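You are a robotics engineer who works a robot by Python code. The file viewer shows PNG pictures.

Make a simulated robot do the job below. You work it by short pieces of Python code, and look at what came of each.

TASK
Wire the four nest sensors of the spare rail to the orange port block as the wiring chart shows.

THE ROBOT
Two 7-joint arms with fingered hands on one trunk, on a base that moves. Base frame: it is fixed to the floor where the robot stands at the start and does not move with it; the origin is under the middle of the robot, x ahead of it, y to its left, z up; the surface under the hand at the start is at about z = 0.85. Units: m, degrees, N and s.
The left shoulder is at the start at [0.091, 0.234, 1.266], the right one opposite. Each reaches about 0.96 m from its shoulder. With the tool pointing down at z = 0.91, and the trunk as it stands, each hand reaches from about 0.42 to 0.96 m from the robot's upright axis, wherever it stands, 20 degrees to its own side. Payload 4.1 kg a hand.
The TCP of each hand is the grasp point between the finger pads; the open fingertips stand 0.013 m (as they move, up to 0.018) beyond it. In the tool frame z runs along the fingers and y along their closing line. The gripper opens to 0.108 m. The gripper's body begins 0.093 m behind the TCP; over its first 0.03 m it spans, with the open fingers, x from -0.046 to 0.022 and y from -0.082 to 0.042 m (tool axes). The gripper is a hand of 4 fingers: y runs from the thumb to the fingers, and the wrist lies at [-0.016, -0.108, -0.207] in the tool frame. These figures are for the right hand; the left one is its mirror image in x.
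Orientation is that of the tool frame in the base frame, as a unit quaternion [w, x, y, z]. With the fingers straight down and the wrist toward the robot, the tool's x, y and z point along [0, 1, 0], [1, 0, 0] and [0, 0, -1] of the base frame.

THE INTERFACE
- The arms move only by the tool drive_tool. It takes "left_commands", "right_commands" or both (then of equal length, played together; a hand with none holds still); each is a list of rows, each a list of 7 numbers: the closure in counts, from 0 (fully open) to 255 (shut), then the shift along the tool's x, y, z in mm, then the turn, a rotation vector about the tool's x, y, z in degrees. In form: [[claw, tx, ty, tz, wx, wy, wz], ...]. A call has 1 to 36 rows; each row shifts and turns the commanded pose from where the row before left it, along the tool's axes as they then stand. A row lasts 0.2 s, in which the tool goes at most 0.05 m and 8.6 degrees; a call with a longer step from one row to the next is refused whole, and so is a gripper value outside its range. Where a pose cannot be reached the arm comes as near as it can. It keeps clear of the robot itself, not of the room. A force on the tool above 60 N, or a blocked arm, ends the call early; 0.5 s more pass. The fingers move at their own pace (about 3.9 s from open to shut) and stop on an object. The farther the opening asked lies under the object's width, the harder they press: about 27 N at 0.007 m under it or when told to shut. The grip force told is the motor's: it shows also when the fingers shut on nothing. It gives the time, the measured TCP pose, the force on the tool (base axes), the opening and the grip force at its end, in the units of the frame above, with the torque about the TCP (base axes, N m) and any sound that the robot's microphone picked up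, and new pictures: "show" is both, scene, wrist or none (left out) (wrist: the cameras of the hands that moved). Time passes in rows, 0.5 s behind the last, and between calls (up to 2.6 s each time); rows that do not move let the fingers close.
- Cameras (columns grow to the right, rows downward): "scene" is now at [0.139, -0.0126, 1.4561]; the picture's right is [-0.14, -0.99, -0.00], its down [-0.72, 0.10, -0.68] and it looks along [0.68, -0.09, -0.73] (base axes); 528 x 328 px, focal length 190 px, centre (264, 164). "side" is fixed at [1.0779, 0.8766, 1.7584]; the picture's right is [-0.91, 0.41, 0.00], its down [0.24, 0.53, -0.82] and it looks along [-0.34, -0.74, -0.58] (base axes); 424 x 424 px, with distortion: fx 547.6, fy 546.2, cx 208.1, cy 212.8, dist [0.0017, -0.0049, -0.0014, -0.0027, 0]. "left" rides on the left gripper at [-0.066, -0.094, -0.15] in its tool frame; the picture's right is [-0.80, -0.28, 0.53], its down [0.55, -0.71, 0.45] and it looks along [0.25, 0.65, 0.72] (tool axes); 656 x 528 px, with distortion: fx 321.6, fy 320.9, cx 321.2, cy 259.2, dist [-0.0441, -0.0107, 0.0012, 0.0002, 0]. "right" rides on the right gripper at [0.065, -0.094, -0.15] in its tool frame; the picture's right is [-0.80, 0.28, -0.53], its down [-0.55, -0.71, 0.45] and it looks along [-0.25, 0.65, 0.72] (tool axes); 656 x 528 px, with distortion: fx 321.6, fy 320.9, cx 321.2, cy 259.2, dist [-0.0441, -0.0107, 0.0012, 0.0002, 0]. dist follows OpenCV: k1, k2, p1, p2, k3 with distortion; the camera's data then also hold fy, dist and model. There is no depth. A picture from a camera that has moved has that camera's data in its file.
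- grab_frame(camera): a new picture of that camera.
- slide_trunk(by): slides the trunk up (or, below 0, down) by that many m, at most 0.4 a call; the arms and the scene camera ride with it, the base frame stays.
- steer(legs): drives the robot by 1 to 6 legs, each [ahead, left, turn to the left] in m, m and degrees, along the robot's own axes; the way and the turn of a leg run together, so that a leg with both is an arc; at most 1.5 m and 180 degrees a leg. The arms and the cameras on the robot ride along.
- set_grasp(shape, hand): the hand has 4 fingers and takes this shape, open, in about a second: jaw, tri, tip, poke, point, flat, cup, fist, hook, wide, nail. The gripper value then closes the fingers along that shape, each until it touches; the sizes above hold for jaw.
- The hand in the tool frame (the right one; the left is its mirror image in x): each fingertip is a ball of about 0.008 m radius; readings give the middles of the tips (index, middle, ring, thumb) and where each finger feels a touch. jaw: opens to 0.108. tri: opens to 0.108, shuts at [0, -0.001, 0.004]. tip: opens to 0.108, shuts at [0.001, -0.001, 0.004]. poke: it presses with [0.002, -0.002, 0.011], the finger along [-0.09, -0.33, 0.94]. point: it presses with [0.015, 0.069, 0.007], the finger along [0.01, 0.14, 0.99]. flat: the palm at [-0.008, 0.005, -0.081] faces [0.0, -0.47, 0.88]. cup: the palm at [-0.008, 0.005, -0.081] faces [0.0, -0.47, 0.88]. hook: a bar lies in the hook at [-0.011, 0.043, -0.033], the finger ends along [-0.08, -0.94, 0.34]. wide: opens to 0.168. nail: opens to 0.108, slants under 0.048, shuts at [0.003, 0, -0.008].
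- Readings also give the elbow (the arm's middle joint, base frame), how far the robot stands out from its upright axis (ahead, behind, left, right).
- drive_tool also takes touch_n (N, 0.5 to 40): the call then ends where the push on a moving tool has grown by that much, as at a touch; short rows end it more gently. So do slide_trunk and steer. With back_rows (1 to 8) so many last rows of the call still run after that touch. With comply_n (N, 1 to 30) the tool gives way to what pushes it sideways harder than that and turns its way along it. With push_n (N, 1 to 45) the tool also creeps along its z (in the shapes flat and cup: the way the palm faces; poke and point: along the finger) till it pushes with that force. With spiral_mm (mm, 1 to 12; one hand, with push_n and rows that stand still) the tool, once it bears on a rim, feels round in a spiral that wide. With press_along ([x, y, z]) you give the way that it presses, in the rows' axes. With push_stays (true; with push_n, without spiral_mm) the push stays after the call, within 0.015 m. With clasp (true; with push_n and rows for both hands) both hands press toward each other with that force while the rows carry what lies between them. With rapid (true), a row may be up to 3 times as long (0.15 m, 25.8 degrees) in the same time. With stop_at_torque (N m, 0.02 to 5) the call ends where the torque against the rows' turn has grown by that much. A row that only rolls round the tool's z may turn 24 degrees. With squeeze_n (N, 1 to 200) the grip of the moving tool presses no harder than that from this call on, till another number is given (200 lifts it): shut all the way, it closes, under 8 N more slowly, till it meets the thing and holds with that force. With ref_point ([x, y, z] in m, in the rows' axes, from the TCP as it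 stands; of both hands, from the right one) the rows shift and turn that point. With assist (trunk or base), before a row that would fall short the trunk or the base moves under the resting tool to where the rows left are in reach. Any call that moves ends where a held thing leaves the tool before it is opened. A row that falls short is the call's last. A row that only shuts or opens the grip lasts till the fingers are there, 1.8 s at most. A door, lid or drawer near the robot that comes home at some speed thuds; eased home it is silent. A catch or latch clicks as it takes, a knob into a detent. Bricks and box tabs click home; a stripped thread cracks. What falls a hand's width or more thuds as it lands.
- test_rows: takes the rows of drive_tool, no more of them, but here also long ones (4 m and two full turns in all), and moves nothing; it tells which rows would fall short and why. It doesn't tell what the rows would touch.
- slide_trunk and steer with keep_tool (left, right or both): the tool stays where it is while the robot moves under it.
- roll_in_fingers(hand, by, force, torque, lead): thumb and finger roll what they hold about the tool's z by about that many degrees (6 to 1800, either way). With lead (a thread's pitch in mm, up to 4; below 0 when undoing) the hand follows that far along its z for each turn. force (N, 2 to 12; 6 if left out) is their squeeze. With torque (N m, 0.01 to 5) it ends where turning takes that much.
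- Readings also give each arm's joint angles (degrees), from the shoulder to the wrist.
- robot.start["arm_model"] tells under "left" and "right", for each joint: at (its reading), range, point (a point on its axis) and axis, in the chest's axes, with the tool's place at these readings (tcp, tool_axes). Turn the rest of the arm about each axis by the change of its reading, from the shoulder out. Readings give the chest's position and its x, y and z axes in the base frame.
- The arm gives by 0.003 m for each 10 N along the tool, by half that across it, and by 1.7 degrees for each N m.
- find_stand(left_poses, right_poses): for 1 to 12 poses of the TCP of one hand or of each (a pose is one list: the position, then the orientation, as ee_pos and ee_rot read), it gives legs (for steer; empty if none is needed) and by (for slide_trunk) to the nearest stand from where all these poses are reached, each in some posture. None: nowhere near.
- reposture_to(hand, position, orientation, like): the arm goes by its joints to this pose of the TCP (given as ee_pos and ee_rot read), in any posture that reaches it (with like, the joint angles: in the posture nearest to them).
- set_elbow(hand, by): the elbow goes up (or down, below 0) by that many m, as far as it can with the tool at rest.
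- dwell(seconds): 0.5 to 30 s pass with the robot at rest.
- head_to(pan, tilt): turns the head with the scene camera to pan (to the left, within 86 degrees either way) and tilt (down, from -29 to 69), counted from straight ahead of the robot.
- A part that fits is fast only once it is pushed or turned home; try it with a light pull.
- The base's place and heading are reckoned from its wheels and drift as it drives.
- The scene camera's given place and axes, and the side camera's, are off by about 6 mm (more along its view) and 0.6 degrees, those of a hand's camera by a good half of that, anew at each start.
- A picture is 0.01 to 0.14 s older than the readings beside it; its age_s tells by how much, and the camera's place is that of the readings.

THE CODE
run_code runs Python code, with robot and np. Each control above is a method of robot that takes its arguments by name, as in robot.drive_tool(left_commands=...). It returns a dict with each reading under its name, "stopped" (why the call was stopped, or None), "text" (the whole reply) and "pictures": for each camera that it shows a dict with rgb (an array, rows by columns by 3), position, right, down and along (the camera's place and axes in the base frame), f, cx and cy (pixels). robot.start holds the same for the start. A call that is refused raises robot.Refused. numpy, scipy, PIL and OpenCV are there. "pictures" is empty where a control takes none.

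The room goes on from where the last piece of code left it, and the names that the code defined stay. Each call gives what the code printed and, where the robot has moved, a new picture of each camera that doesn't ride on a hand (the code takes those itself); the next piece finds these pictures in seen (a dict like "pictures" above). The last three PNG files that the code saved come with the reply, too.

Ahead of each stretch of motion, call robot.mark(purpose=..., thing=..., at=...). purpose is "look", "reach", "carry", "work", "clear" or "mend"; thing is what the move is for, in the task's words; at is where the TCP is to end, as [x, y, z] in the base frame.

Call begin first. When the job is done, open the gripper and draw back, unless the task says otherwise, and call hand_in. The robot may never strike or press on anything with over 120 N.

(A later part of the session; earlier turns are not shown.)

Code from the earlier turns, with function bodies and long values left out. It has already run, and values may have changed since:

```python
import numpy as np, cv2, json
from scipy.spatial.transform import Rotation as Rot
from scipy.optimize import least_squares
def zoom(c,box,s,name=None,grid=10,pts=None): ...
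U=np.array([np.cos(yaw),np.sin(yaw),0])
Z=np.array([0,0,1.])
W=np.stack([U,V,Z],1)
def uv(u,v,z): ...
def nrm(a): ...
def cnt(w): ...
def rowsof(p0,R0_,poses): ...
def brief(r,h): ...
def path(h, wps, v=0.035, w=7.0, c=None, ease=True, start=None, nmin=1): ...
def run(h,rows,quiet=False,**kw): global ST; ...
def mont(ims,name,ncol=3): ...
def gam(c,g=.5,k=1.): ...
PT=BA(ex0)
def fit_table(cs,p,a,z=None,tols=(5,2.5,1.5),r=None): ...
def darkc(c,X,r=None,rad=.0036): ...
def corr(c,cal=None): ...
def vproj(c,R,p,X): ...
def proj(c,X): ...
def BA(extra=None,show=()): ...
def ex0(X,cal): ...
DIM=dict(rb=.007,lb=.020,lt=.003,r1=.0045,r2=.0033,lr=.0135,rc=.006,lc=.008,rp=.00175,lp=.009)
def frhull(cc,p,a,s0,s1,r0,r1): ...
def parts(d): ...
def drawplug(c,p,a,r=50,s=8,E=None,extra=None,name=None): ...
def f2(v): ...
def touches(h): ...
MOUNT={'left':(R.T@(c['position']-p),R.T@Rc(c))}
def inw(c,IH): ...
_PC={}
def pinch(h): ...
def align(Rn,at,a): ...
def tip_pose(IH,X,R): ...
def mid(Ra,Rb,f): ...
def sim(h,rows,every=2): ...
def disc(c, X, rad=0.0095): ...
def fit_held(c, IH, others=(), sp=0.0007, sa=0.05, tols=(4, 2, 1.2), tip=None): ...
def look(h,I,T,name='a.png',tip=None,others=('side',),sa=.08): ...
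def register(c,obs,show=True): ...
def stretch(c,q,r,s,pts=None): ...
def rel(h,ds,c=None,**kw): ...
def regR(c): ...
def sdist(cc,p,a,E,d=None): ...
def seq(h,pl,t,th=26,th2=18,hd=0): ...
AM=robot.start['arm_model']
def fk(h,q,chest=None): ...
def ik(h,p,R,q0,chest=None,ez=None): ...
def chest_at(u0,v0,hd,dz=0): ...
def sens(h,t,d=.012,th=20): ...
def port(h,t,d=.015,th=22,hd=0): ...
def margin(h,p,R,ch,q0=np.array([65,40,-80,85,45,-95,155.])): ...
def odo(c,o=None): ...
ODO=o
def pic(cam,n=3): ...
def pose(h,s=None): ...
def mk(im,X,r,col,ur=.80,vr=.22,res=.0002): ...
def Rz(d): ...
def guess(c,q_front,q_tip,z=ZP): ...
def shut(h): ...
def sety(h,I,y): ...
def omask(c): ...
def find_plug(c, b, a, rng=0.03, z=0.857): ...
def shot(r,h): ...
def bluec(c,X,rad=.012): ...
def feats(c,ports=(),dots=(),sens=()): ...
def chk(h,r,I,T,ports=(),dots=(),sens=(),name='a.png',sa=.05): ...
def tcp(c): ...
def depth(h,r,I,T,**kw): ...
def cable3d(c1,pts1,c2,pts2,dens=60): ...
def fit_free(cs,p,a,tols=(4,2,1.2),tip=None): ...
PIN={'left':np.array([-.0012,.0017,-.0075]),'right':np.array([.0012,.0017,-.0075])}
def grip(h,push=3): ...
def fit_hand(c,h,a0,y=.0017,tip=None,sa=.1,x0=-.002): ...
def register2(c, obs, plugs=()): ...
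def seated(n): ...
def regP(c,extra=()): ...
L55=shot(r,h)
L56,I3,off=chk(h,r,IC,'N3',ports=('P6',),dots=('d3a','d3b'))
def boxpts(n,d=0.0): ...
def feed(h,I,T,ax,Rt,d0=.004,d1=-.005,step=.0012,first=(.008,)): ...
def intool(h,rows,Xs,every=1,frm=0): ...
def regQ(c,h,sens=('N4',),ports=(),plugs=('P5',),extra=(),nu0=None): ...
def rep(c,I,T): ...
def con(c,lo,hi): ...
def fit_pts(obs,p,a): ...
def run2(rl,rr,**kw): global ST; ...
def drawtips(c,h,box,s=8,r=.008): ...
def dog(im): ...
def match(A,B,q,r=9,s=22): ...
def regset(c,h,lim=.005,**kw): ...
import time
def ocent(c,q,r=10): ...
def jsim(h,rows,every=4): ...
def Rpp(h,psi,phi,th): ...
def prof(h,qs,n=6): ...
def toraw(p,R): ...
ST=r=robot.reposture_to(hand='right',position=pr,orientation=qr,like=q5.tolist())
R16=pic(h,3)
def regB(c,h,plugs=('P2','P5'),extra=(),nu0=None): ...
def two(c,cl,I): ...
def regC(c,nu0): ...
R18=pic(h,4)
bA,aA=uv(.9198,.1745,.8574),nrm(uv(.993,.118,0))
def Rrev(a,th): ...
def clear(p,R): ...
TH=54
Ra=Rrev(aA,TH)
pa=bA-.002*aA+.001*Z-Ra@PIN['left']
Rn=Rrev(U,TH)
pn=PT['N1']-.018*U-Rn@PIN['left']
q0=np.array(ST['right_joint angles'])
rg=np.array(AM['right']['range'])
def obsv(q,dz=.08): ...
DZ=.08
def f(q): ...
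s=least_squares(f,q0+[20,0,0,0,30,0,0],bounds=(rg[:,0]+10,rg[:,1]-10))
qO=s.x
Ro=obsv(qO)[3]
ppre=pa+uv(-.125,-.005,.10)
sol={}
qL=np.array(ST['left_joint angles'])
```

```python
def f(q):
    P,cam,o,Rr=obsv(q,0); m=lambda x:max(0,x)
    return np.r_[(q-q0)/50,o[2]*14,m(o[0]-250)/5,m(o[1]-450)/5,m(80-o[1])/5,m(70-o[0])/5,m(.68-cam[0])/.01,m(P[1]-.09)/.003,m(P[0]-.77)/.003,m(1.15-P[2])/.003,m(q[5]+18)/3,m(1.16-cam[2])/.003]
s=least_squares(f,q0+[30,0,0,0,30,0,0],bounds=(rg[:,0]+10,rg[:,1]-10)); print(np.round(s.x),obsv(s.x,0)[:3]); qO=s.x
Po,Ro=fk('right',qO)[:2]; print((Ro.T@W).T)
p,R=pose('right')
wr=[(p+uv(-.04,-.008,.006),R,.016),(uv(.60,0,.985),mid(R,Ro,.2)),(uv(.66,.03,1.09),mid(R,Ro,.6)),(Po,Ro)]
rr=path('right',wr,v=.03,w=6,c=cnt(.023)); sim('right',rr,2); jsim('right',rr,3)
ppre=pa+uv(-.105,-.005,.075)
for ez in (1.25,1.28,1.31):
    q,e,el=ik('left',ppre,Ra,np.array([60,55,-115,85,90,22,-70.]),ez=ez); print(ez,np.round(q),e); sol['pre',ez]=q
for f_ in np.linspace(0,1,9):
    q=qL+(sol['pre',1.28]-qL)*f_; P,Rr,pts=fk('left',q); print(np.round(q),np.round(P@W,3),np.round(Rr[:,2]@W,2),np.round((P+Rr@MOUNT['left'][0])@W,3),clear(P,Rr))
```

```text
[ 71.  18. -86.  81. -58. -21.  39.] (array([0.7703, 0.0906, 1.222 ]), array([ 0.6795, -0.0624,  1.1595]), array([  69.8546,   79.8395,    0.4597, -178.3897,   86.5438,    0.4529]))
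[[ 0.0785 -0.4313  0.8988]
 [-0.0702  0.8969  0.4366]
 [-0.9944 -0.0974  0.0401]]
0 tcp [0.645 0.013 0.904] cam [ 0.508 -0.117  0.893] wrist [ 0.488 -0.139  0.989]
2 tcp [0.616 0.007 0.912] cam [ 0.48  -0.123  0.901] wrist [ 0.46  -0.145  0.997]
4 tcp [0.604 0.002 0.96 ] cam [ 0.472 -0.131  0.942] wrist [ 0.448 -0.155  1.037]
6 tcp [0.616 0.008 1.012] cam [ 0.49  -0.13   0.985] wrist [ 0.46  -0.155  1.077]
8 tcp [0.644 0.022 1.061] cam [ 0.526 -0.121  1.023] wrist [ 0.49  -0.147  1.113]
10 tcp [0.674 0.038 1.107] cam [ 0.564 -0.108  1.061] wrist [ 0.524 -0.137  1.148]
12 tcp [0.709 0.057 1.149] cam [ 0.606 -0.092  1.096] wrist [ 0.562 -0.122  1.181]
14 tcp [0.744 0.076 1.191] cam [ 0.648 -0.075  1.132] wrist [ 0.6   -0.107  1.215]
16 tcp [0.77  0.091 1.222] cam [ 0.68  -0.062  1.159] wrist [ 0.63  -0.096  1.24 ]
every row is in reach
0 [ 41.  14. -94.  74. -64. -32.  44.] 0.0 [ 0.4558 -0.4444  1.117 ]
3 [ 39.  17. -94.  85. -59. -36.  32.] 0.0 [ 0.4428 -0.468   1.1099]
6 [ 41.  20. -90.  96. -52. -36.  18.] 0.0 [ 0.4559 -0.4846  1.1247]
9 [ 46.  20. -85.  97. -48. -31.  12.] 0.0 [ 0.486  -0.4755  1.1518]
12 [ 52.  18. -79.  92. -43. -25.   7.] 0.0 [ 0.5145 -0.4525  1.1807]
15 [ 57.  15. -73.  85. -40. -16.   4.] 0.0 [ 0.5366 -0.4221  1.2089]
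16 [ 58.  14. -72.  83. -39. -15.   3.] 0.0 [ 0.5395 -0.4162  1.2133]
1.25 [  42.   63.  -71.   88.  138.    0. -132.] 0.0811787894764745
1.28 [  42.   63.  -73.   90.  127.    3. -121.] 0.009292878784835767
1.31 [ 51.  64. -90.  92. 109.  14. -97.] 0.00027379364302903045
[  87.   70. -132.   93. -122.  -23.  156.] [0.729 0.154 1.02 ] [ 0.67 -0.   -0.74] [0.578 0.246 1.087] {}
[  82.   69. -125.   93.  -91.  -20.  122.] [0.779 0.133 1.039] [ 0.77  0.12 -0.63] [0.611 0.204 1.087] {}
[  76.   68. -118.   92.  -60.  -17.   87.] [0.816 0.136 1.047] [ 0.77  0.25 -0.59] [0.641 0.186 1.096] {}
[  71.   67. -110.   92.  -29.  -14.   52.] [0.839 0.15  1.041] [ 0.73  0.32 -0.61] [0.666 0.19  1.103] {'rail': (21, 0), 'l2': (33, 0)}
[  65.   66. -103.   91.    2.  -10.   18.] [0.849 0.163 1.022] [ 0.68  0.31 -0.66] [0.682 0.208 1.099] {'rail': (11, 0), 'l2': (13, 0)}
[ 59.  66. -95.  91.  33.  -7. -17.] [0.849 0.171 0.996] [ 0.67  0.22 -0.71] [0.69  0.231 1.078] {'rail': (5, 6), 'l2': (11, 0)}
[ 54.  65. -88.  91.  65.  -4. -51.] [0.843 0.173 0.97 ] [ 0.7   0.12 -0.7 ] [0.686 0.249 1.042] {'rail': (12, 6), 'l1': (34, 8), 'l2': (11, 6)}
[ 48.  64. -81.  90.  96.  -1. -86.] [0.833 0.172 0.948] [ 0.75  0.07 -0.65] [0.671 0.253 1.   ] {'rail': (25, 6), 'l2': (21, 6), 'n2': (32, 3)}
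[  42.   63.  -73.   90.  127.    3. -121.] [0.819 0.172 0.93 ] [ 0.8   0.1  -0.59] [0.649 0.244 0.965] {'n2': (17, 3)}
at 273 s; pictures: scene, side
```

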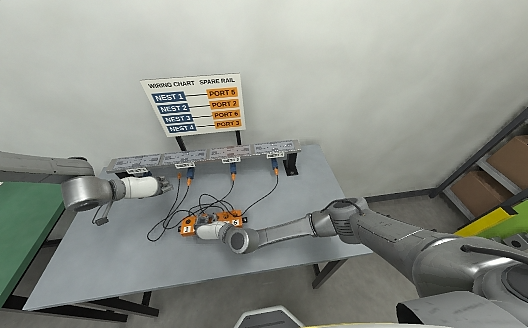

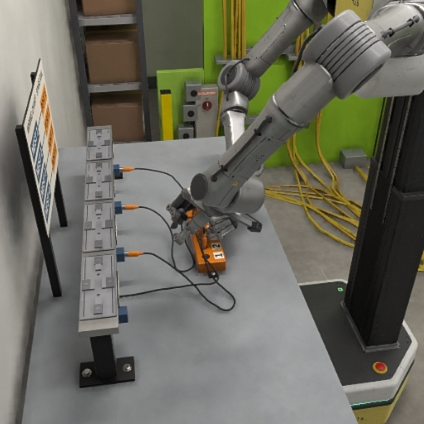

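```python
ch0=(np.array(ST['chest position']),np.array(ST['chest axes']).T)
for dz in (.04,.06,.08,.12):
    for th in (50,54):
        Ra_=Rrev(aA,th); pa_=bA-.002*aA+.001*Z-Ra_@PIN['left']; Rn_=Rrev(U,th); pn_=PT['N1']-.015*U-Rn_@PIN['left']
        print(dz,th,[(round(m_,1),np.round(q).tolist()) for m_,q in (margin('left',P+dz*Z,Rr,ch0,np.array([70,45,-130,42,-115,-38,165.])) for P,Rr in ((pa_,Ra_),(pn_,Rn_)))])
q,e,el=ik('left',uv(.77,.17,1.015),Ra,np.array([16,53,-26,84,-80,27,62.]),ez=1.2); print(np.round(q),e,el@W); qD=q
for f_ in np.linspace(0,1,7):
    q=qL+(qD-qL)*f_; P,Rr,pts=fk('left',q); print(np.round(q),np.round(P@W,3),np.round(Rr[:,2]@W,2),np.round((P+Rr@MOUNT['left'][0])@W,3),clear(P,Rr))
```

```text
0.04 50 [(np.float64(-100.0), [69.0, 34.0, -147.0, 30.0, -103.0, -43.0, 172.0]), (np.float64(1.5), [72.0, 55.0, -137.0, 46.0, -126.0, -53.0, 171.0])]
0.04 54 [(np.float64(1.0), [66.0, 36.0, -132.0, 28.0, -117.0, -41.0, 171.0]), (np.float64(6.7), [69.0, 57.0, -131.0, 47.0, -126.0, -52.0, 165.0])]
0.06 50 [(np.float64(-100.0), [72.0, 36.0, -147.0, 34.0, -104.0, -42.0, 172.0]), (np.float64(1.5), [75.0, 57.0, -137.0, 49.0, -126.0, -52.0, 171.0])]
0.06 54 [(np.float64(3.3), [69.0, 39.0, -132.0, 35.0, -116.0, -39.0, 169.0]), (np.float64(6.7), [72.0, 59.0, -132.0, 50.0, -127.0, -51.0, 165.0])]
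0.08 50 [(np.float64(-100.0), [75.0, 37.0, -147.0, 38.0, -105.0, -42.0, 172.0]), (np.float64(1.2), [78.0, 59.0, -138.0, 53.0, -127.0, -51.0, 171.0])]
0.08 54 [(np.float64(4.9), [71.0, 42.0, -131.0, 40.0, -115.0, -38.0, 167.0]), (np.float64(6.4), [75.0, 61.0, -133.0, 54.0, -127.0, -50.0, 166.0])]
0.12 50 [(np.float64(0.0), [80.0, 42.0, -144.0, 46.0, -110.0, -39.0, 172.0]), (np.float64(0.0), [84.0, 62.0, -141.0, 58.0, -128.0, -49.0, 172.0])]
0.12 54 [(np.float64(6.4), [77.0, 46.0, -132.0, 48.0, -115.0, -36.0, 166.0]), (np.float64(5.1), [81.0, 64.0, -135.0, 59.0, -129.0, -48.0, 167.0])]
[ 14.  58. -31.  88. -74.  22.  60.] 8.9518968222648e-05 [0.295  0.379  1.1998]
[  87.   70. -132.   93. -122.  -23.  156.] [0.729 0.154 1.02 ] [ 0.67 -0.   -0.74] [0.578 0.246 1.087] {}
[  75.   68. -115.   92. -114.  -16.  140.] [0.753 0.103 1.005] [ 0.74  0.01 -0.68] [0.597 0.195 1.059] {}
[  63.   66.  -99.   91. -106.   -8.  124.] [0.769 0.069 0.997] [ 0.77  0.03 -0.64] [0.609 0.157 1.045] {}
[ 51.  64. -82.  91. -98.  -1. 108.] [0.779 0.057 0.997] [ 0.78  0.05 -0.62] [0.616 0.14  1.041] {}
[ 38.  62. -65.  90. -90.   7.  92.] [0.784 0.069 1.   ] [ 0.78  0.07 -0.62] [0.619 0.148 1.043] {}
[ 26.  60. -48.  89. -82.  14.  76.] [0.782 0.107 1.006] [ 0.79  0.08 -0.61] [0.615 0.183 1.047] {}
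[ 14.  58. -31.  88. -74.  22.  60.] [0.77  0.17  1.015] [ 0.8   0.1  -0.59] [0.6   0.242 1.05 ] {}
at 273 s; pictures: none, as the robot has not moved
```

```python
h='right'
def f(q):
    P,cam,o,Rr=obsv(q,DZ); m=lambda x:max(0,x)
    return np.r_[(q-q0)/50,o[2]*14,m(o[0]-250)/5,m(o[1]-450)/5,m(120-o[1])/5,m(110-o[0])/5,m(.67-cam[0])/.01,m(P[1]-.09)/.003,m(P[0]-.76)/.003,m(1.12-P[2])/.003,m(q[5]+20)/3,m(1.125-cam[2])/.003]
s=least_squares(f,qO,bounds=(rg[:,0]+10,rg[:,1]-10)); print(np.round(s.x),obsv(s.x,DZ)[:3]); qO=s.x
Po,Ro=fk('right',qO)[:2]
r=rel(h,[(0,0,1.1),(0,0,0),(0,0,0)]); print(np.array(r['right_mean force'])@W)
R22=pic(h,2); R22['nu']=R18['nu'].copy()
ok=r['right_mean force'][2]<-2
if ok:
    robot.mark(purpose='clear',thing='plug in PORT 3',at=Po.tolist())
    r=rel(h,[(0,0,-1.3),(0,0,0),(0,0,0)],c=cnt(.022))
    p,R=pose('right')
    wr=[(p+uv(-.04,-.008,.004),R,.016),(uv(.60,0,.985),mid(R,Ro,.2)),(uv(.66,.03,1.09),mid(R,Ro,.6)),(Po,Ro)]
    rr=path('right',wr,v=.03,w=6); sim('right',rr,4)
    if r['right_width']>.018: r=run(h,rr)
    LO10=pic('left',4); LO10['nus']=1.5; register(LO10,feats(LO10,ports=('P1','P4'))); RO=pic('right',3)
    mont([zoom(gam(LO10,.7),(250,0,656,300),2.4,grid=1000),zoom(gam(RO,.7),(0,0,656,528),1.36,grid=1000)],'a.png',2); time.sleep(.5)
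```

```text
[ 79.  22. -89.  85. -55. -20.  39.] (array([0.7603, 0.0906, 1.1831]), array([ 0.6833, -0.0712,  1.1245]), array([ 109.8277,  119.8119,    0.4483, -115.4504,  119.9606,    0.4332]))
t 273.6 stop None uvz [0.651  0.0158 0.9007] F [-0.9904 -0.1706 -8.4   ] w 0.0084 g 20.4 
  tips [[0.0028, 0.0106, -0.0074], [-0.0093, -0.0018, -0.0645], [-0.0275, -0.0038, -0.0712], [0.0019, -0.0121, -0.0088]] q [41.8, 14.1, -94.1, 74.1, -64.2, -31.2, 43.8]
   left_mean force : [-0.02, 0.31, 0.37]
   right_mean force : [-0.48, 0.64, -6.59]
   right_touch : [[0.0017, 0.0065, -0.0071], None, None, [0.0007, -0.0056, -0.0074]]
   right joints allow a turn about the tool's z of : [80.0, -80.0]
[-0.6334  0.4886 -6.59  ]
t 274.8 stop None uvz [0.6512 0.016  0.9009] F [ 0.4714  0.5457 -0.7   ] w 0.0239 g 0.1 
  tips [[0.0023, 0.0193, -0.008], [-0.009, -0.0035, -0.0571], [-0.0269, -0.0061, -0.0671], [-0.0002, -0.0186, -0.0095]] q [41.8, 14.0, -94.0, 73.9, -64.2, -31.1, 43.9]
   left_mean force : [-0.05, 0.19, -0.41]
   right_mean force : [0.07, -0.05, -0.7]
   right joints allow a turn about the tool's z of : [80.0, -80.0]
0 tcp [0.646 0.013 0.903] cam [ 0.508 -0.116  0.893] wrist [ 0.489 -0.138  0.989]
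4 tcp [0.604 0.002 0.959] cam [ 0.473 -0.132  0.941] wrist [ 0.449 -0.155  1.035]
8 tcp [0.643 0.021 1.06 ] cam [ 0.531 -0.126  1.023] wrist [ 0.494 -0.152  1.113]
12 tcp [0.698 0.053 1.156] cam [ 0.603 -0.102  1.106] wrist [ 0.558 -0.131  1.192]
16 tcp [0.753 0.086 1.251] cam [ 0.674 -0.075  1.194] wrist [ 0.623 -0.107  1.274]
17 tcp [0.76  0.091 1.263] cam [ 0.683 -0.071  1.205] wrist [ 0.631 -0.104  1.284]
every row is in reach
t 279.3 stop None uvz [0.7597 0.0905 1.2626] F [-1.2841  0.8895  0.4   ] w 0.0245 g 0.1 
  tips [[0.0023, 0.0193, -0.008], [-0.0093, -0.0042, -0.0513], [-0.0277, -0.0077, -0.0599], [-0.0002, -0.0204, -0.0096]] q [73.4, 21.7, -83.6, 87.9, -46.3, -18.1, 24.2]
   right joints allow a turn about the tool's z of : [30.0, -50.0]
reg left [ 0.  -0.7  0.6] [ 0.07 -0.05 -0.01] [[-0.1, 0.0], [0.0, -0.1]]
at 279 s; pictures: scene, side, a.png
```

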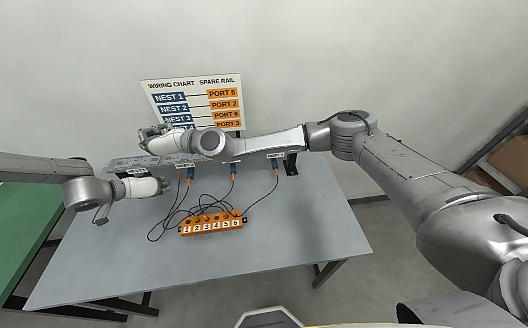

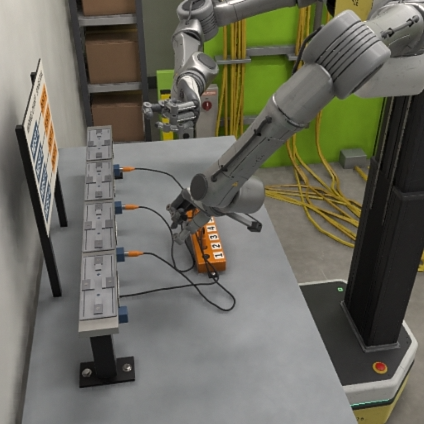

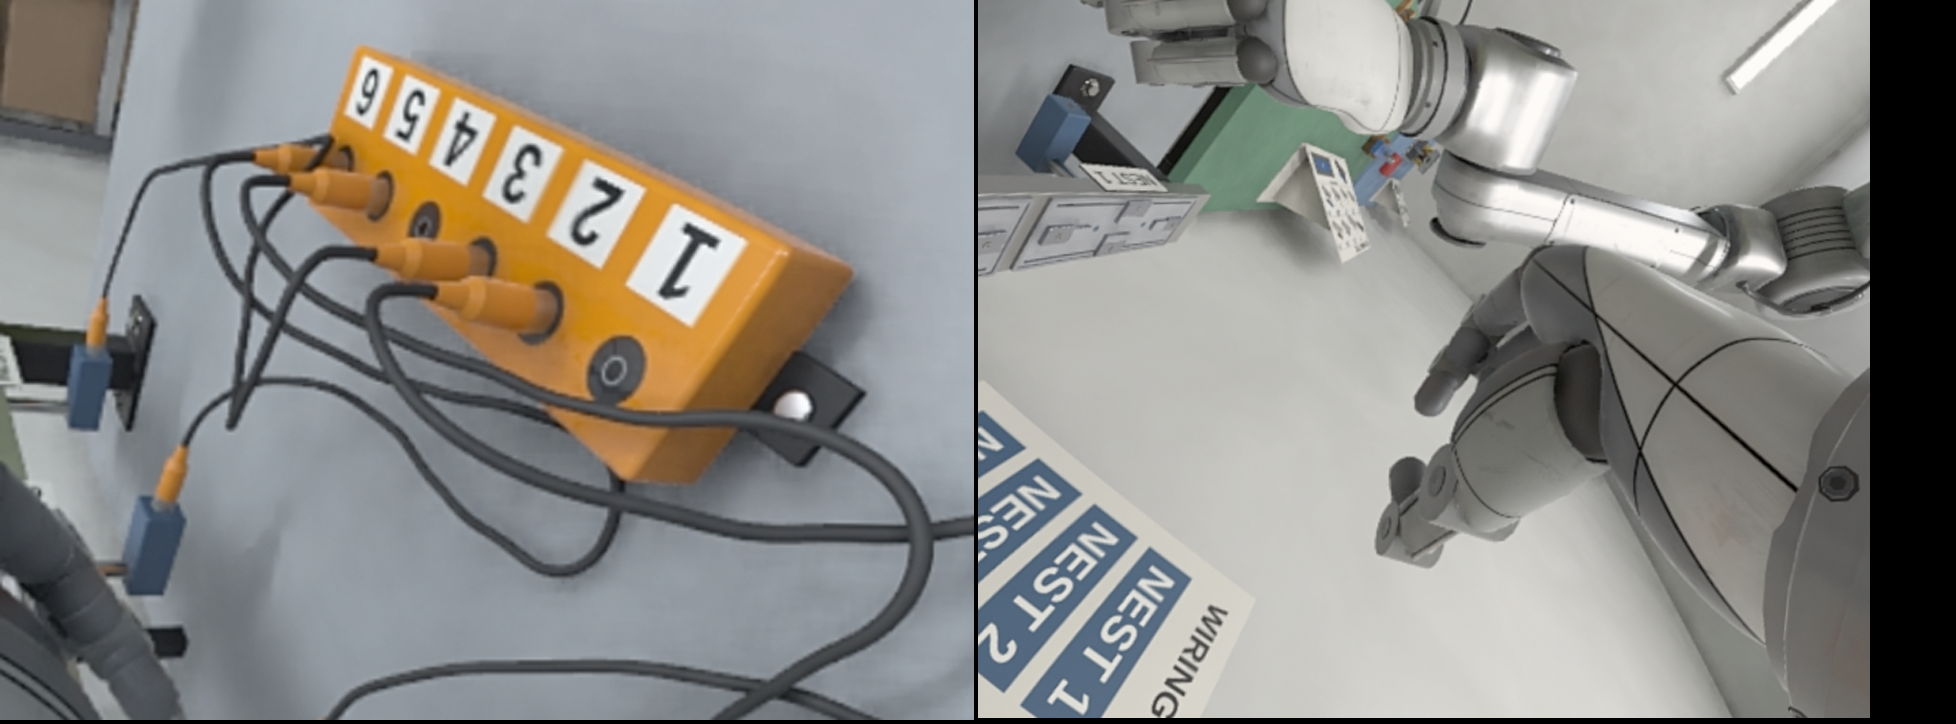

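```python
h='left'
def axes(h,q):
    m=AM[h]; T=np.eye(3); o=[]
    for i in range(7):
        o.append(ch0[1]@T@nrm(m['axis'][i])); T=T@cv2.Rodrigues(nrm(m['axis'][i])*np.radians(q[i]-m['at'][i]))[0]
    return np.array(o)@W
qL=np.array(ST['left_joint angles']); print(axes(h,qL)[5],axes(h,np.array([37,41,-51,44,-30,27,15.]))[5],axes(h,np.array([22,50,-20,53,-57,51,25.]))[5])
pt=uv(.775,.172,1.02)
qD,e,el=ik(h,pt,Ra,qD,ez=1.21); print(np.round(qD),e)
robot.mark(purpose='reach',thing='loose plug of the PORT 5 lead, under the rail',at=pa.tolist())
pr,qr=toraw(pt,Ra)
ST=r=robot.reposture_to(hand=h,position=pr,orientation=qr,like=qD.tolist()); brief(r,h); print(np.array(r['left_elbow'])@W)
if not r['stopped']:
    ST=r=robot.slide_trunk(by=-.08); brief(r,h); print(np.array(r['left_elbow'])@W)
L80=pic(h,3); RO=pic('right',3)
mont([zoom(gam(L80,.7),(0,0,656,528),1.4,grid=1000,pts=proj(corr(L80),np.array([PT['N1'],PT['boltRL'],bA,PT['N2'],PT['P1']]))),zoom(gam(RO,.7),(0,0,656,528),1.4,grid=1000,pts=proj(corr(RO),np.array([PT[k] for k in ('N1','boltRL','d1a','d1b')])))],'a.png',2); time.sleep(.5)
```

```text
[0.8396 0.3296 0.4318] [-0.4626  0.1599 -0.872 ] [-0.3329  0.3499 -0.8757]
[ 15.  60. -33.  89. -71.  20.  59.] 2.2400906049815943e-05
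t 282.2 stop None uvz [0.7744 0.1718 1.0202] F [-0.0801  0.2891 -0.1   ] w 0.027 g 0.1 
  tips [[-0.0008, 0.0213, -0.0083], [0.0085, -0.0044, -0.0516], [0.0268, -0.0067, -0.0598], [0.0003, -0.022, -0.0089]] q [16.3, 61.3, -35.6, 89.2, -69.4, 18.3, 59.2]
[0.3036 0.3877 1.2171]
t 283.7 stop None uvz [0.7761 0.173  0.9387] F [-0.8406 -0.3366 -0.9   ] w 0.027 g 0.1 
  tips [[-0.0008, 0.0213, -0.0083], [0.0085, -0.0044, -0.0516], [0.0268, -0.0067, -0.0598], [0.0003, -0.022, -0.0089]] q [15.8, 60.7, -34.4, 89.2, -71.0, 19.0, 60.2]
[0.3009 0.382  1.1389]
at 284 s; pictures: scene, side, a.png
```

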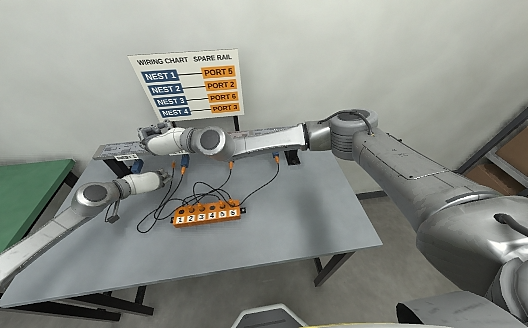

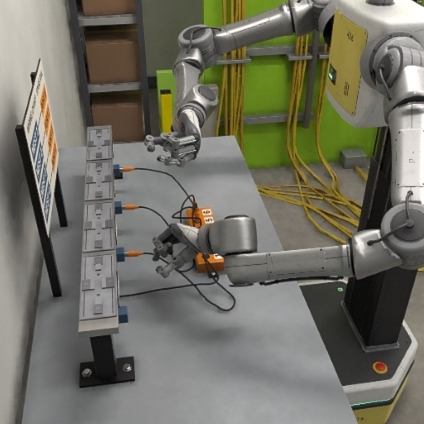

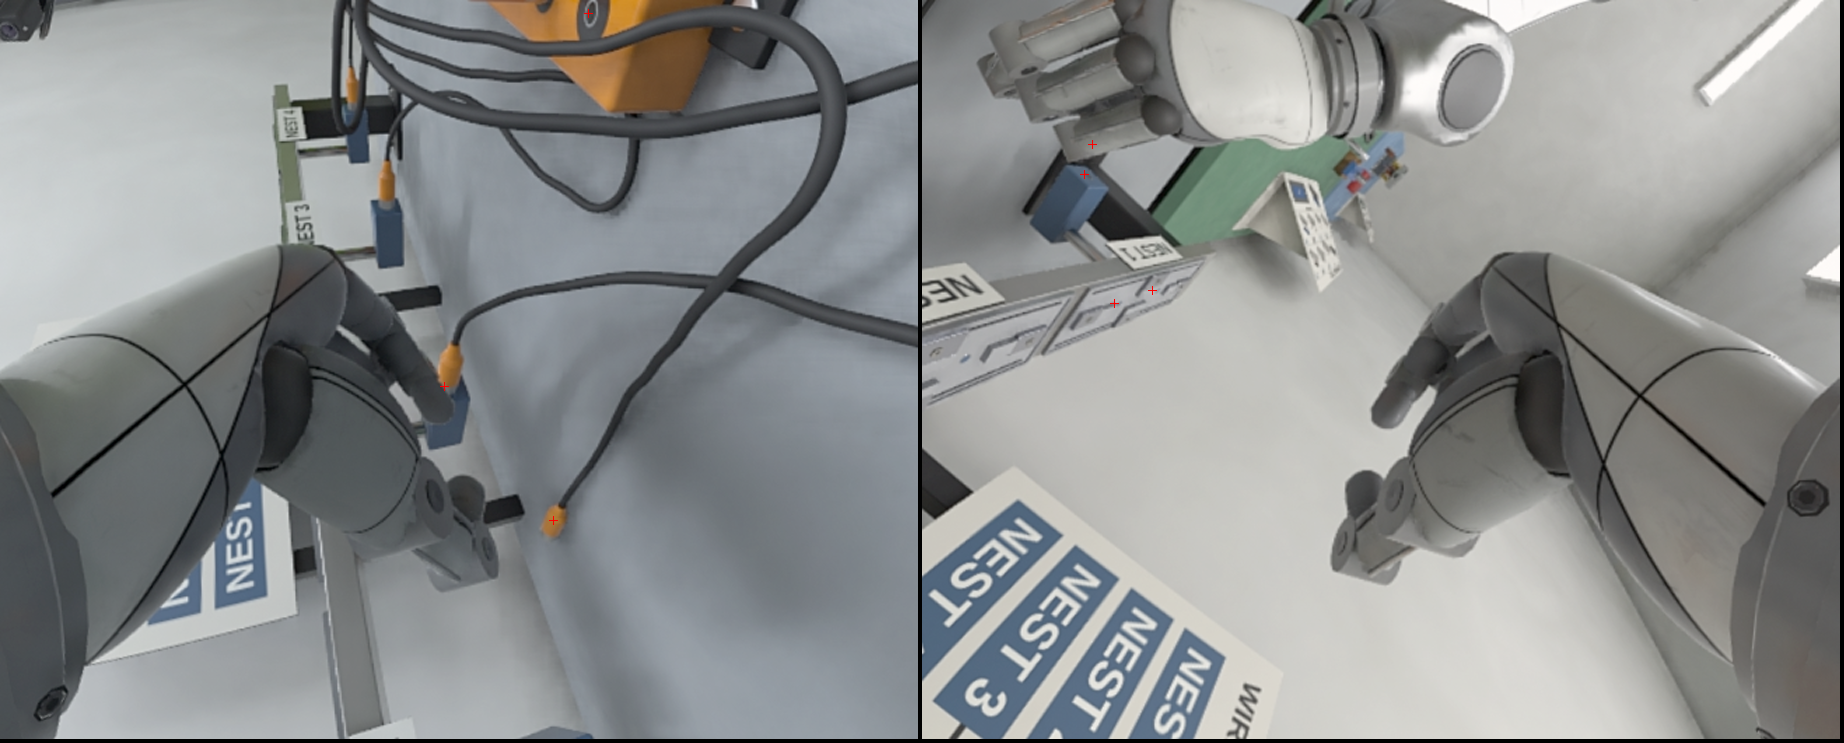

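```python
L80['nus']=1.5
ob=feats(L80,ports=('P1',))+[(seated(n)[0]-.001*U,proj(corr(L80),fit_free([L80],*seated(n),tols=(3,2,1.2))[0])[0],.5) for n in ('N3',)]
register(L80,ob); print(np.linalg.norm(L80['nu'][:3]))
if np.linalg.norm(L80['nu'][:3])>.005: L80['nu']=np.zeros(6)
_PC[(h,ST['t'],tuple(ODO))]=tcp(L80)
b,a=fit_table([L80,LO10],bA,aA,.8574,tols=(3,2,1.2)); print(b@W,a@W)
def simc(h,rows):
    p,R=pose(h)
    for i,r in enumerate(rows):
        p=p+R@np.array(r[1:4])/1e3; R=R@Rot.from_rotvec(np.radians(r[4:])).as_matrix(); print(i,np.round(p@W,3),round((p+R@MOUNT[h][0])[2],3),clear(p,R))
    print(robot.test_rows(**{h+'_commands':rows[:36]})['text'].split('\n')[0])
p,R=pose(h)
wl=[(pa+uv(-.085,.002,.04),Ra),(pa+uv(-.035,-.002,.016),Ra,.014)]
rl=path(h,wl,v=.022,c=cnt(.026)); simc(h,rl)
r=run(h,rl,touch_n=5); print(np.array(r['left_elbow'])@W, axes(h,np.array(r['left_joint angles']))[5])
L81=pic(h,3); L81['nu']=L80['nu'].copy(); S=pic('side',4); RO=pic('right',3)
b2,a2=fit_table([L81],b,a,.8574,tols=(5,3,2,1.2)); print(b2@W,a2@W)
mont([drawplug(gam(L81,.6),b2,a2,40,9),zoom(gam(L81,.7),(0,0,656,528),1.36,grid=1000)],'a.png',2)
mont([zoom(S,(70,220,270,380),4.5,grid=1000),zoom(gam(RO,.7),(0,0,330,264),2.7,grid=1000)],'b.png',2); time.sleep(.5)
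```

```text
reg left [ 0.8 -0.4  0.7] [ 0.07 -0.13  0.01] [[-0.0, 0.0], [-0.1, -0.3]]
0.0011552740454056282
[0.9233 0.174  0.8576] [0.9937 0.1119 0.    ]
0 [0.784 0.174 0.935] 0.97 {}
1 [0.801 0.175 0.923] 0.958 {'n2': (25, 3)}
2 [0.818 0.177 0.911] 0.946 {'n2': (16, 3)}
3 [0.834 0.178 0.899] 0.935 {'l2': (32, 6), 'n2': (16, 3)}
4 [0.848 0.178 0.891] 0.926 {'l2': (28, 6), 'n2': (16, 3)}
5 [0.86  0.177 0.885] 0.921 {'l2': (29, 6), 'n2': (15, 3)}
6 [0.872 0.176 0.88 ] 0.915 {'rail': (34, 7), 'l2': (23, 7), 'n2': (16, 3)}
7 [0.883 0.175 0.874] 0.909 {'rail': (31, 7), 'l2': (17, 7), 'n2': (16, 4), 'p2': (31, 6)}
8 [0.889 0.175 0.871] 0.906 {'rail': (30, 7), 'l2': (15, 7), 'n2': (16, 4), 'p2': (29, 6)}
every row is in reach
t 290.1 stop None uvz [0.8878 0.1732 0.8683] F [-0.418  -0.7384 -1.2   ] w 0.027 g 0.1 
  tips [[-0.0008, 0.0213, -0.0083], [0.0085, -0.0044, -0.0516], [0.0268, -0.0067, -0.0598], [0.0003, -0.022, -0.0089]] q [27.5, 40.8, -30.8, 56.2, -62.5, 30.4, 35.5]
   left joints allow a turn about the tool's z of : [140.0, -100.0]
[0.393  0.2869 1.0741] [-0.2474  0.4361 -0.8653]
[0.9334 0.1724 0.8574] [0.9961 0.0883 0.    ]
at 290 s; pictures: scene, side, a.png, b.png
```

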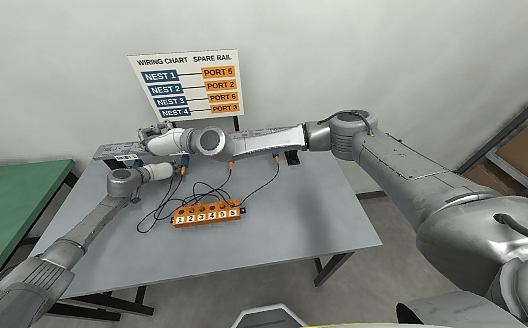

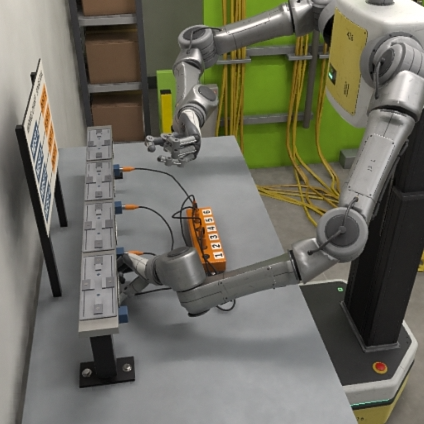

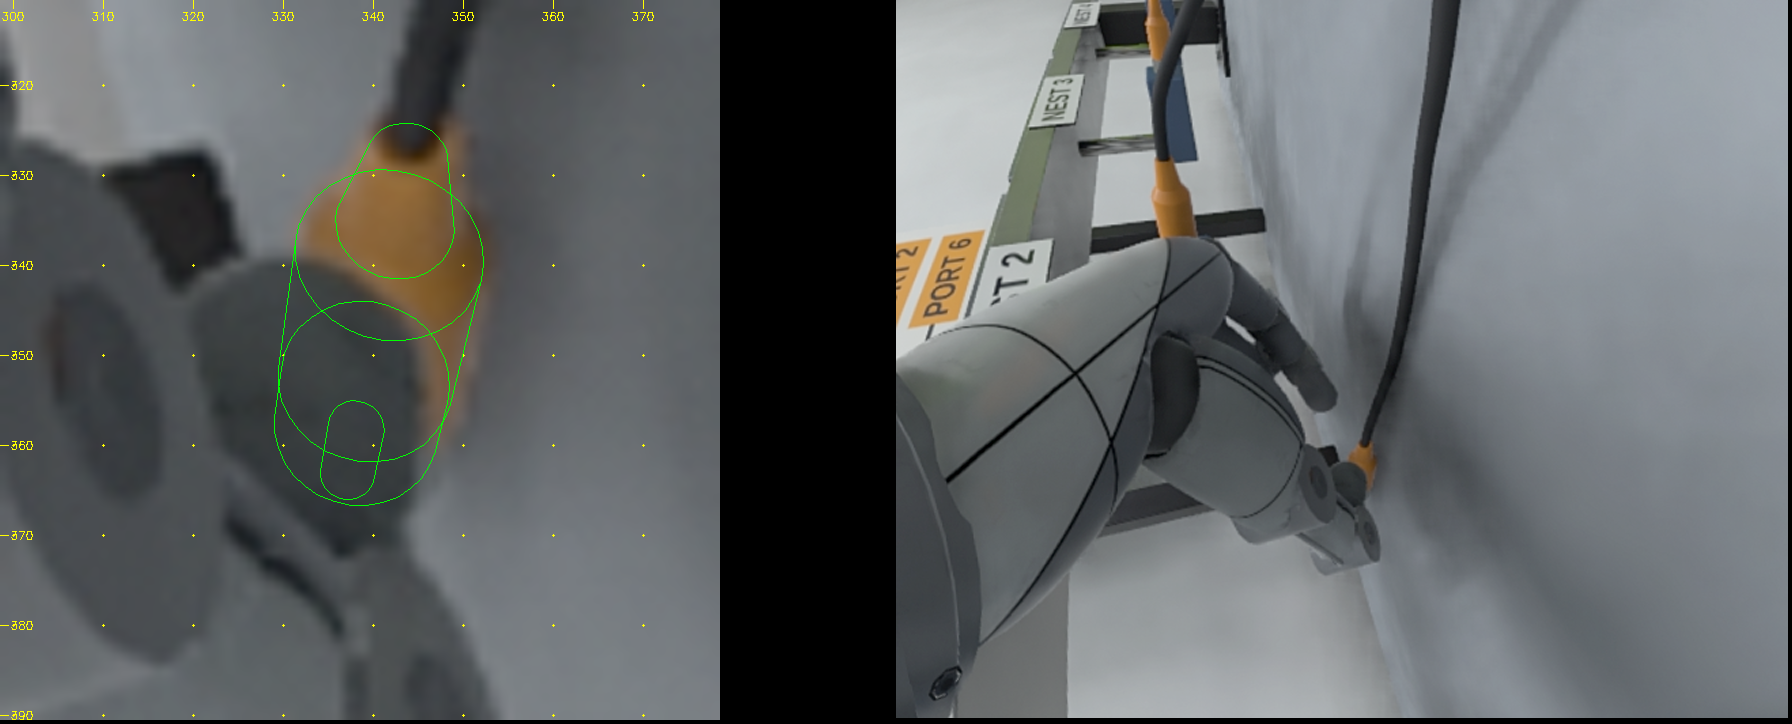

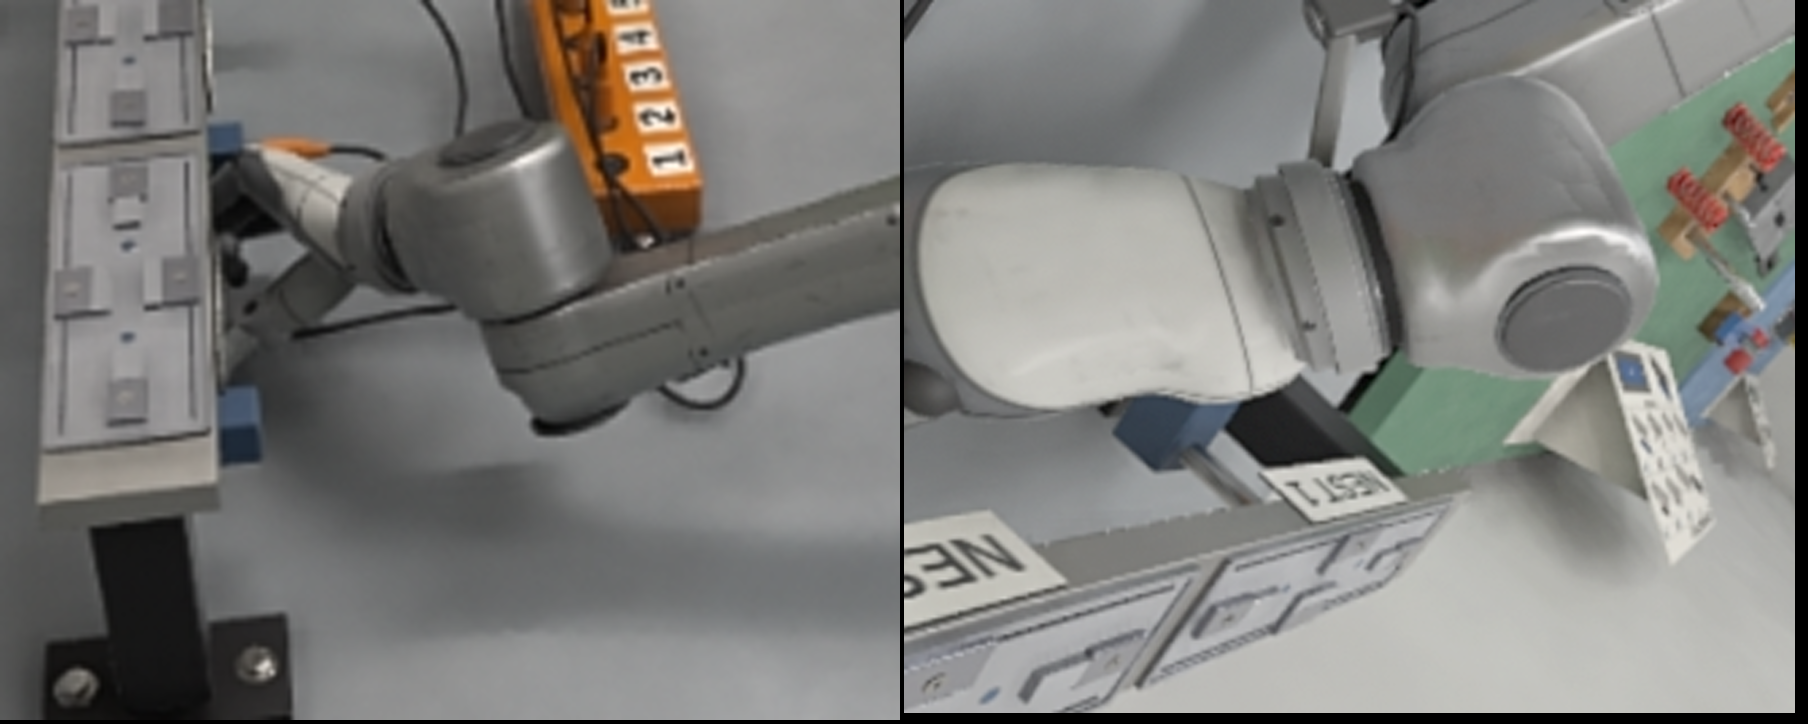

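```python
bA,aA=uv(.921,.174,.8574),nrm(uv(.9937,.112,0))
B1c=fit_free([LO10,L55,L56,R16],*seated('N2'),tols=(2.5,1.5,1)); print(B1c[0]@W,B1c[1]@W)
L81['nus']=1.5; L81['nu']=L80['nu'].copy()
for it in range(2):
    q1=proj(corr(L81),fit_free([L81],*B1c,tols=(6,3,1.5))[0]-.01*B1c[1])[0]
    register(L81,[(B1c[0]-.01*B1c[1],q1,.4),(bA-.0288*aA,np.array((344.2,325.3)),.8)])
_PC[(h,ST['t'],tuple(ODO))]=tcp(L81); print(pose(h)[0]@W)
mont([drawplug(gam(L81,.6),bA,aA,40,8),drawplug(gam(L81,.6),*B1c,80,4)],'g.png',2)
Ra=Rrev(aA,TH); pa=bA-.0015*aA+.001*Z-Ra@PIN['left']
p,R=pose(h)
rows=rowsof(p,R,[(pa+uv(du,du*.11,dz),Ra,cnt(.026)) for du,dz in ((-.028,.012),(-.018,.010),(-.009,.008),(-.003,.006),(0,.004),(0,.0025),(0,.0012),(0,0),(0,-.0012),(0,-.0024))]); simc(h,rows)
```

```text
[0.8242 0.0953 0.9199] [ 0.9988 -0.0333  0.035 ]
reg left [ 1.3 -2.  -0.4] [ 0.11  0.04 -0.44] [[-0.2, 0.3], [1.2, -5.6]]
reg left [ 1.2 -1.9 -0.4] [ 0.11  0.04 -0.44] [[-0.2, 0.3], [1.2, -5.5]]
[0.8913 0.1735 0.8697]
0 [0.898 0.173 0.867] 0.902 {'rail': (31, 7), 'l2': (16, 7), 'n2': (14, 4), 'p2': (28, 6)}
1 [0.908 0.174 0.865] 0.9 {'rail': (28, 11), 'l1': (33, 13), 'l2': (17, 7), 'n2': (16, 4), 'p2': (30, 6)}
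2 [0.917 0.175 0.863] 0.898 {'rail': (25, 11), 'l1': (24, 13), 'l2': (20, 7), 'n1': (32, 13), 'n2': (17, 4), 'p2': (32, 6)}
3 [0.923 0.176 0.861] 0.896 {'rail': (24, 12), 'l1': (19, 13), 'l2': (24, 7), 'n1': (27, 13), 'n2': (18, 4), 'p2': (32, 7)}
4 [0.926 0.176 0.859] 0.894 {'rail': (23, 12), 'l1': (17, 13), 'l2': (27, 7), 'n1': (24, 13), 'n2': (18, 4), 'p2': (32, 7)}
5 [0.926 0.176 0.857] 0.893 {'rail': (24, 12), 'l1': (17, 13), 'l2': (28, 7), 'n1': (23, 13), 'n2': (19, 4), 'p2': (32, 7)}
6 [0.926 0.176 0.856] 0.892 {'rail': (25, 12), 'l1': (18, 13), 'l2': (29, 7), 'n1': (23, 13), 'n2': (19, 4), 'p2': (32, 7)}
7 [0.926 0.176 0.855] 0.89 {'rail': (26, 12), 'l1': (18, 13), 'l2': (31, 7), 'n1': (22, 13), 'n2': (19, 4), 'p2': (32, 7)}
8 [0.926 0.176 0.854] 0.889 {'rail': (27, 12), 'l1': (19, 13), 'l2': (32, 7), 'n1': (22, 13), 'n2': (20, 4), 'p2': (32, 7)}
9 [0.926 0.176 0.853] 0.888 {'rail': (28, 12), 'l1': (19, 13), 'l2': (33, 7), 'n1': (21, 13), 'n2': (20, 4), 'p2': (32, 7)}
every row is in reach
at 290 s; pictures: scene, side, g.png
```

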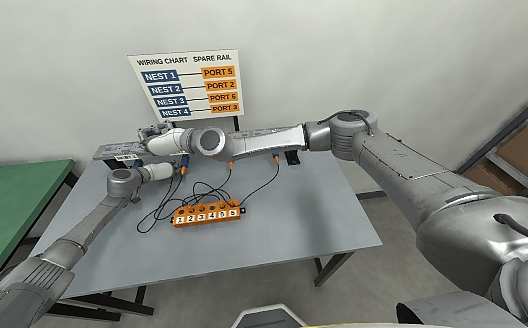

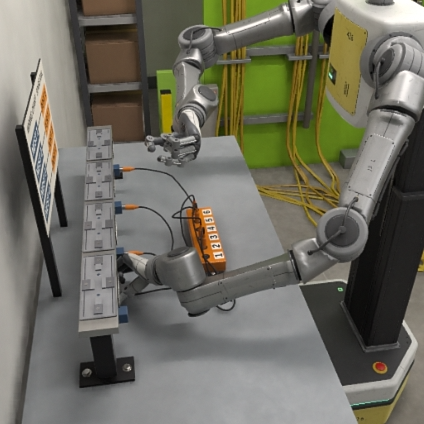

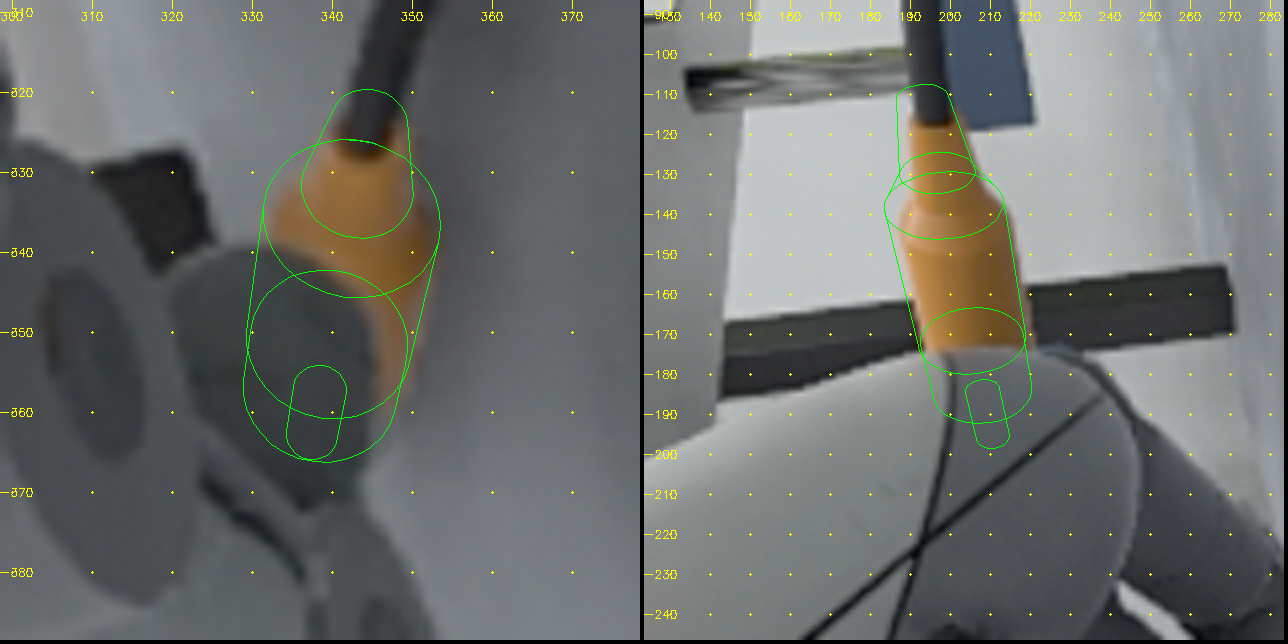

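View /workdir/runs/start0/g.png

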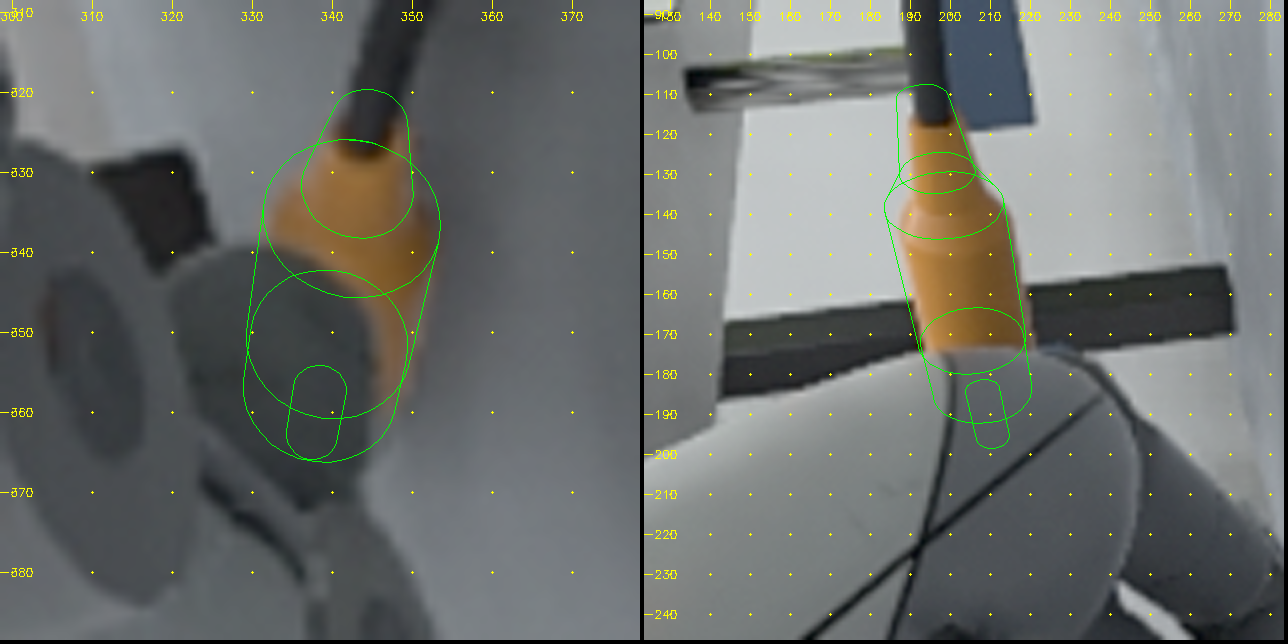

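```python
DIM['lr']=.0098
Bs=(uv(.8242,.0952,.9198),U)
L81['nu']=L80['nu'].copy()
register(L81,[(Bs[0]-.0104*U,np.array((201.7,141.5)),.7),(Bs[0]-.0245*U,np.array((195.7,116.)),.7),(bA-.0104*aA,np.array((342.8,337.)),.7),(bA-.0245*aA,np.array((344.3,324.8)),.7)])
_PC[(h,ST['t'],tuple(ODO))]=tcp(L81); print(pose(h)[0]@W)
if np.linalg.norm(L81['nu'][:3])<.005:
    p,R=pose(h)
    rows=rowsof(p,R,[(pa+uv(du,du*.11,dz),Ra,cnt(.026)) for du,dz in ((-.028,.012),(-.018,.010),(-.009,.008),(-.003,.006),(0,.004),(0,.0025),(0,.0012),(0,0),(0,-.0012),(0,-.0024),(0,-.0036))])
    r=run(h,rows,touch_n=2.5); print(r['left_wrist_torque'])
    L82=pic(h,4); L82['nu']=L81['nu'].copy(); S=pic('side',4); RO=pic('right',3); _PC[(h,ST['t'],tuple(ODO))]=tcp(L82)
    P0,R0=tcp(L82); print(P0@W,pa@W,np.array(pinch(h))@W,R0.T@(bA-P0),np.degrees(Rot.from_matrix(R0.T@Ra).as_rotvec()))
    mont([drawplug(gam(L82,.55),bA,aA,45,8),zoom(gam(L82,.6),(0,0,656,528),1.36,grid=1000)],'a.png',2)
    mont([zoom(S,(70,220,270,380),4.5,grid=1000),zoom(gam(RO,.7),(0,0,330,264),2.7,grid=1000)],'b.png',2); time.sleep(.5)
```

```text
reg left [-2.1 -1.   0.6] [ 0.19  0.02 -0.39] [[-0.3, 0.7], [-0.6, -0.3], [0.2, -0.6], [0.9, -0.2]]
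[0.8879 0.1743 0.8708]
t 293.2 stop stopped in row 10 (left hand): the force on the tool changed by as much as was asked; the commanded pose now lies on the row's line, as far along as the tool got uvz [0.9274 0.1771 0.855 ] F [-0.0964 -0.0267  0.4   ] w 0.027 g 0.1 
  tips [[-0.0008, 0.0213, -0.0083], [0.0085, -0.0044, -0.0516], [0.0268, -0.0067, -0.0598], [0.0003, -0.022, -0.0089]] q [33.7, 34.9, -29.1, 41.4, -58.9, 34.9, 25.8]
   left_touch : [[-0.0044, 0.0172, 0.0009], None, None, None]
   left joints allow a turn about the tool's z of : [140.0, -110.0]
   stopped in row 10 (left hand) : the force on the tool changed by as much as was asked; the commanded pose now lies on the row's line, as far along as the tool got
[0.02, 0.0, 0.05]
[0.9272 0.1768 0.8543] [0.926  0.1763 0.855 ] [[0.9226 0.1548 0.8585]
 [0.9178 0.1979 0.8598]] [-0.0013  0.0021 -0.0071] [-0.1554  0.3566  0.0174]
at 293 s; pictures: scene, side, a.png, b.png
```

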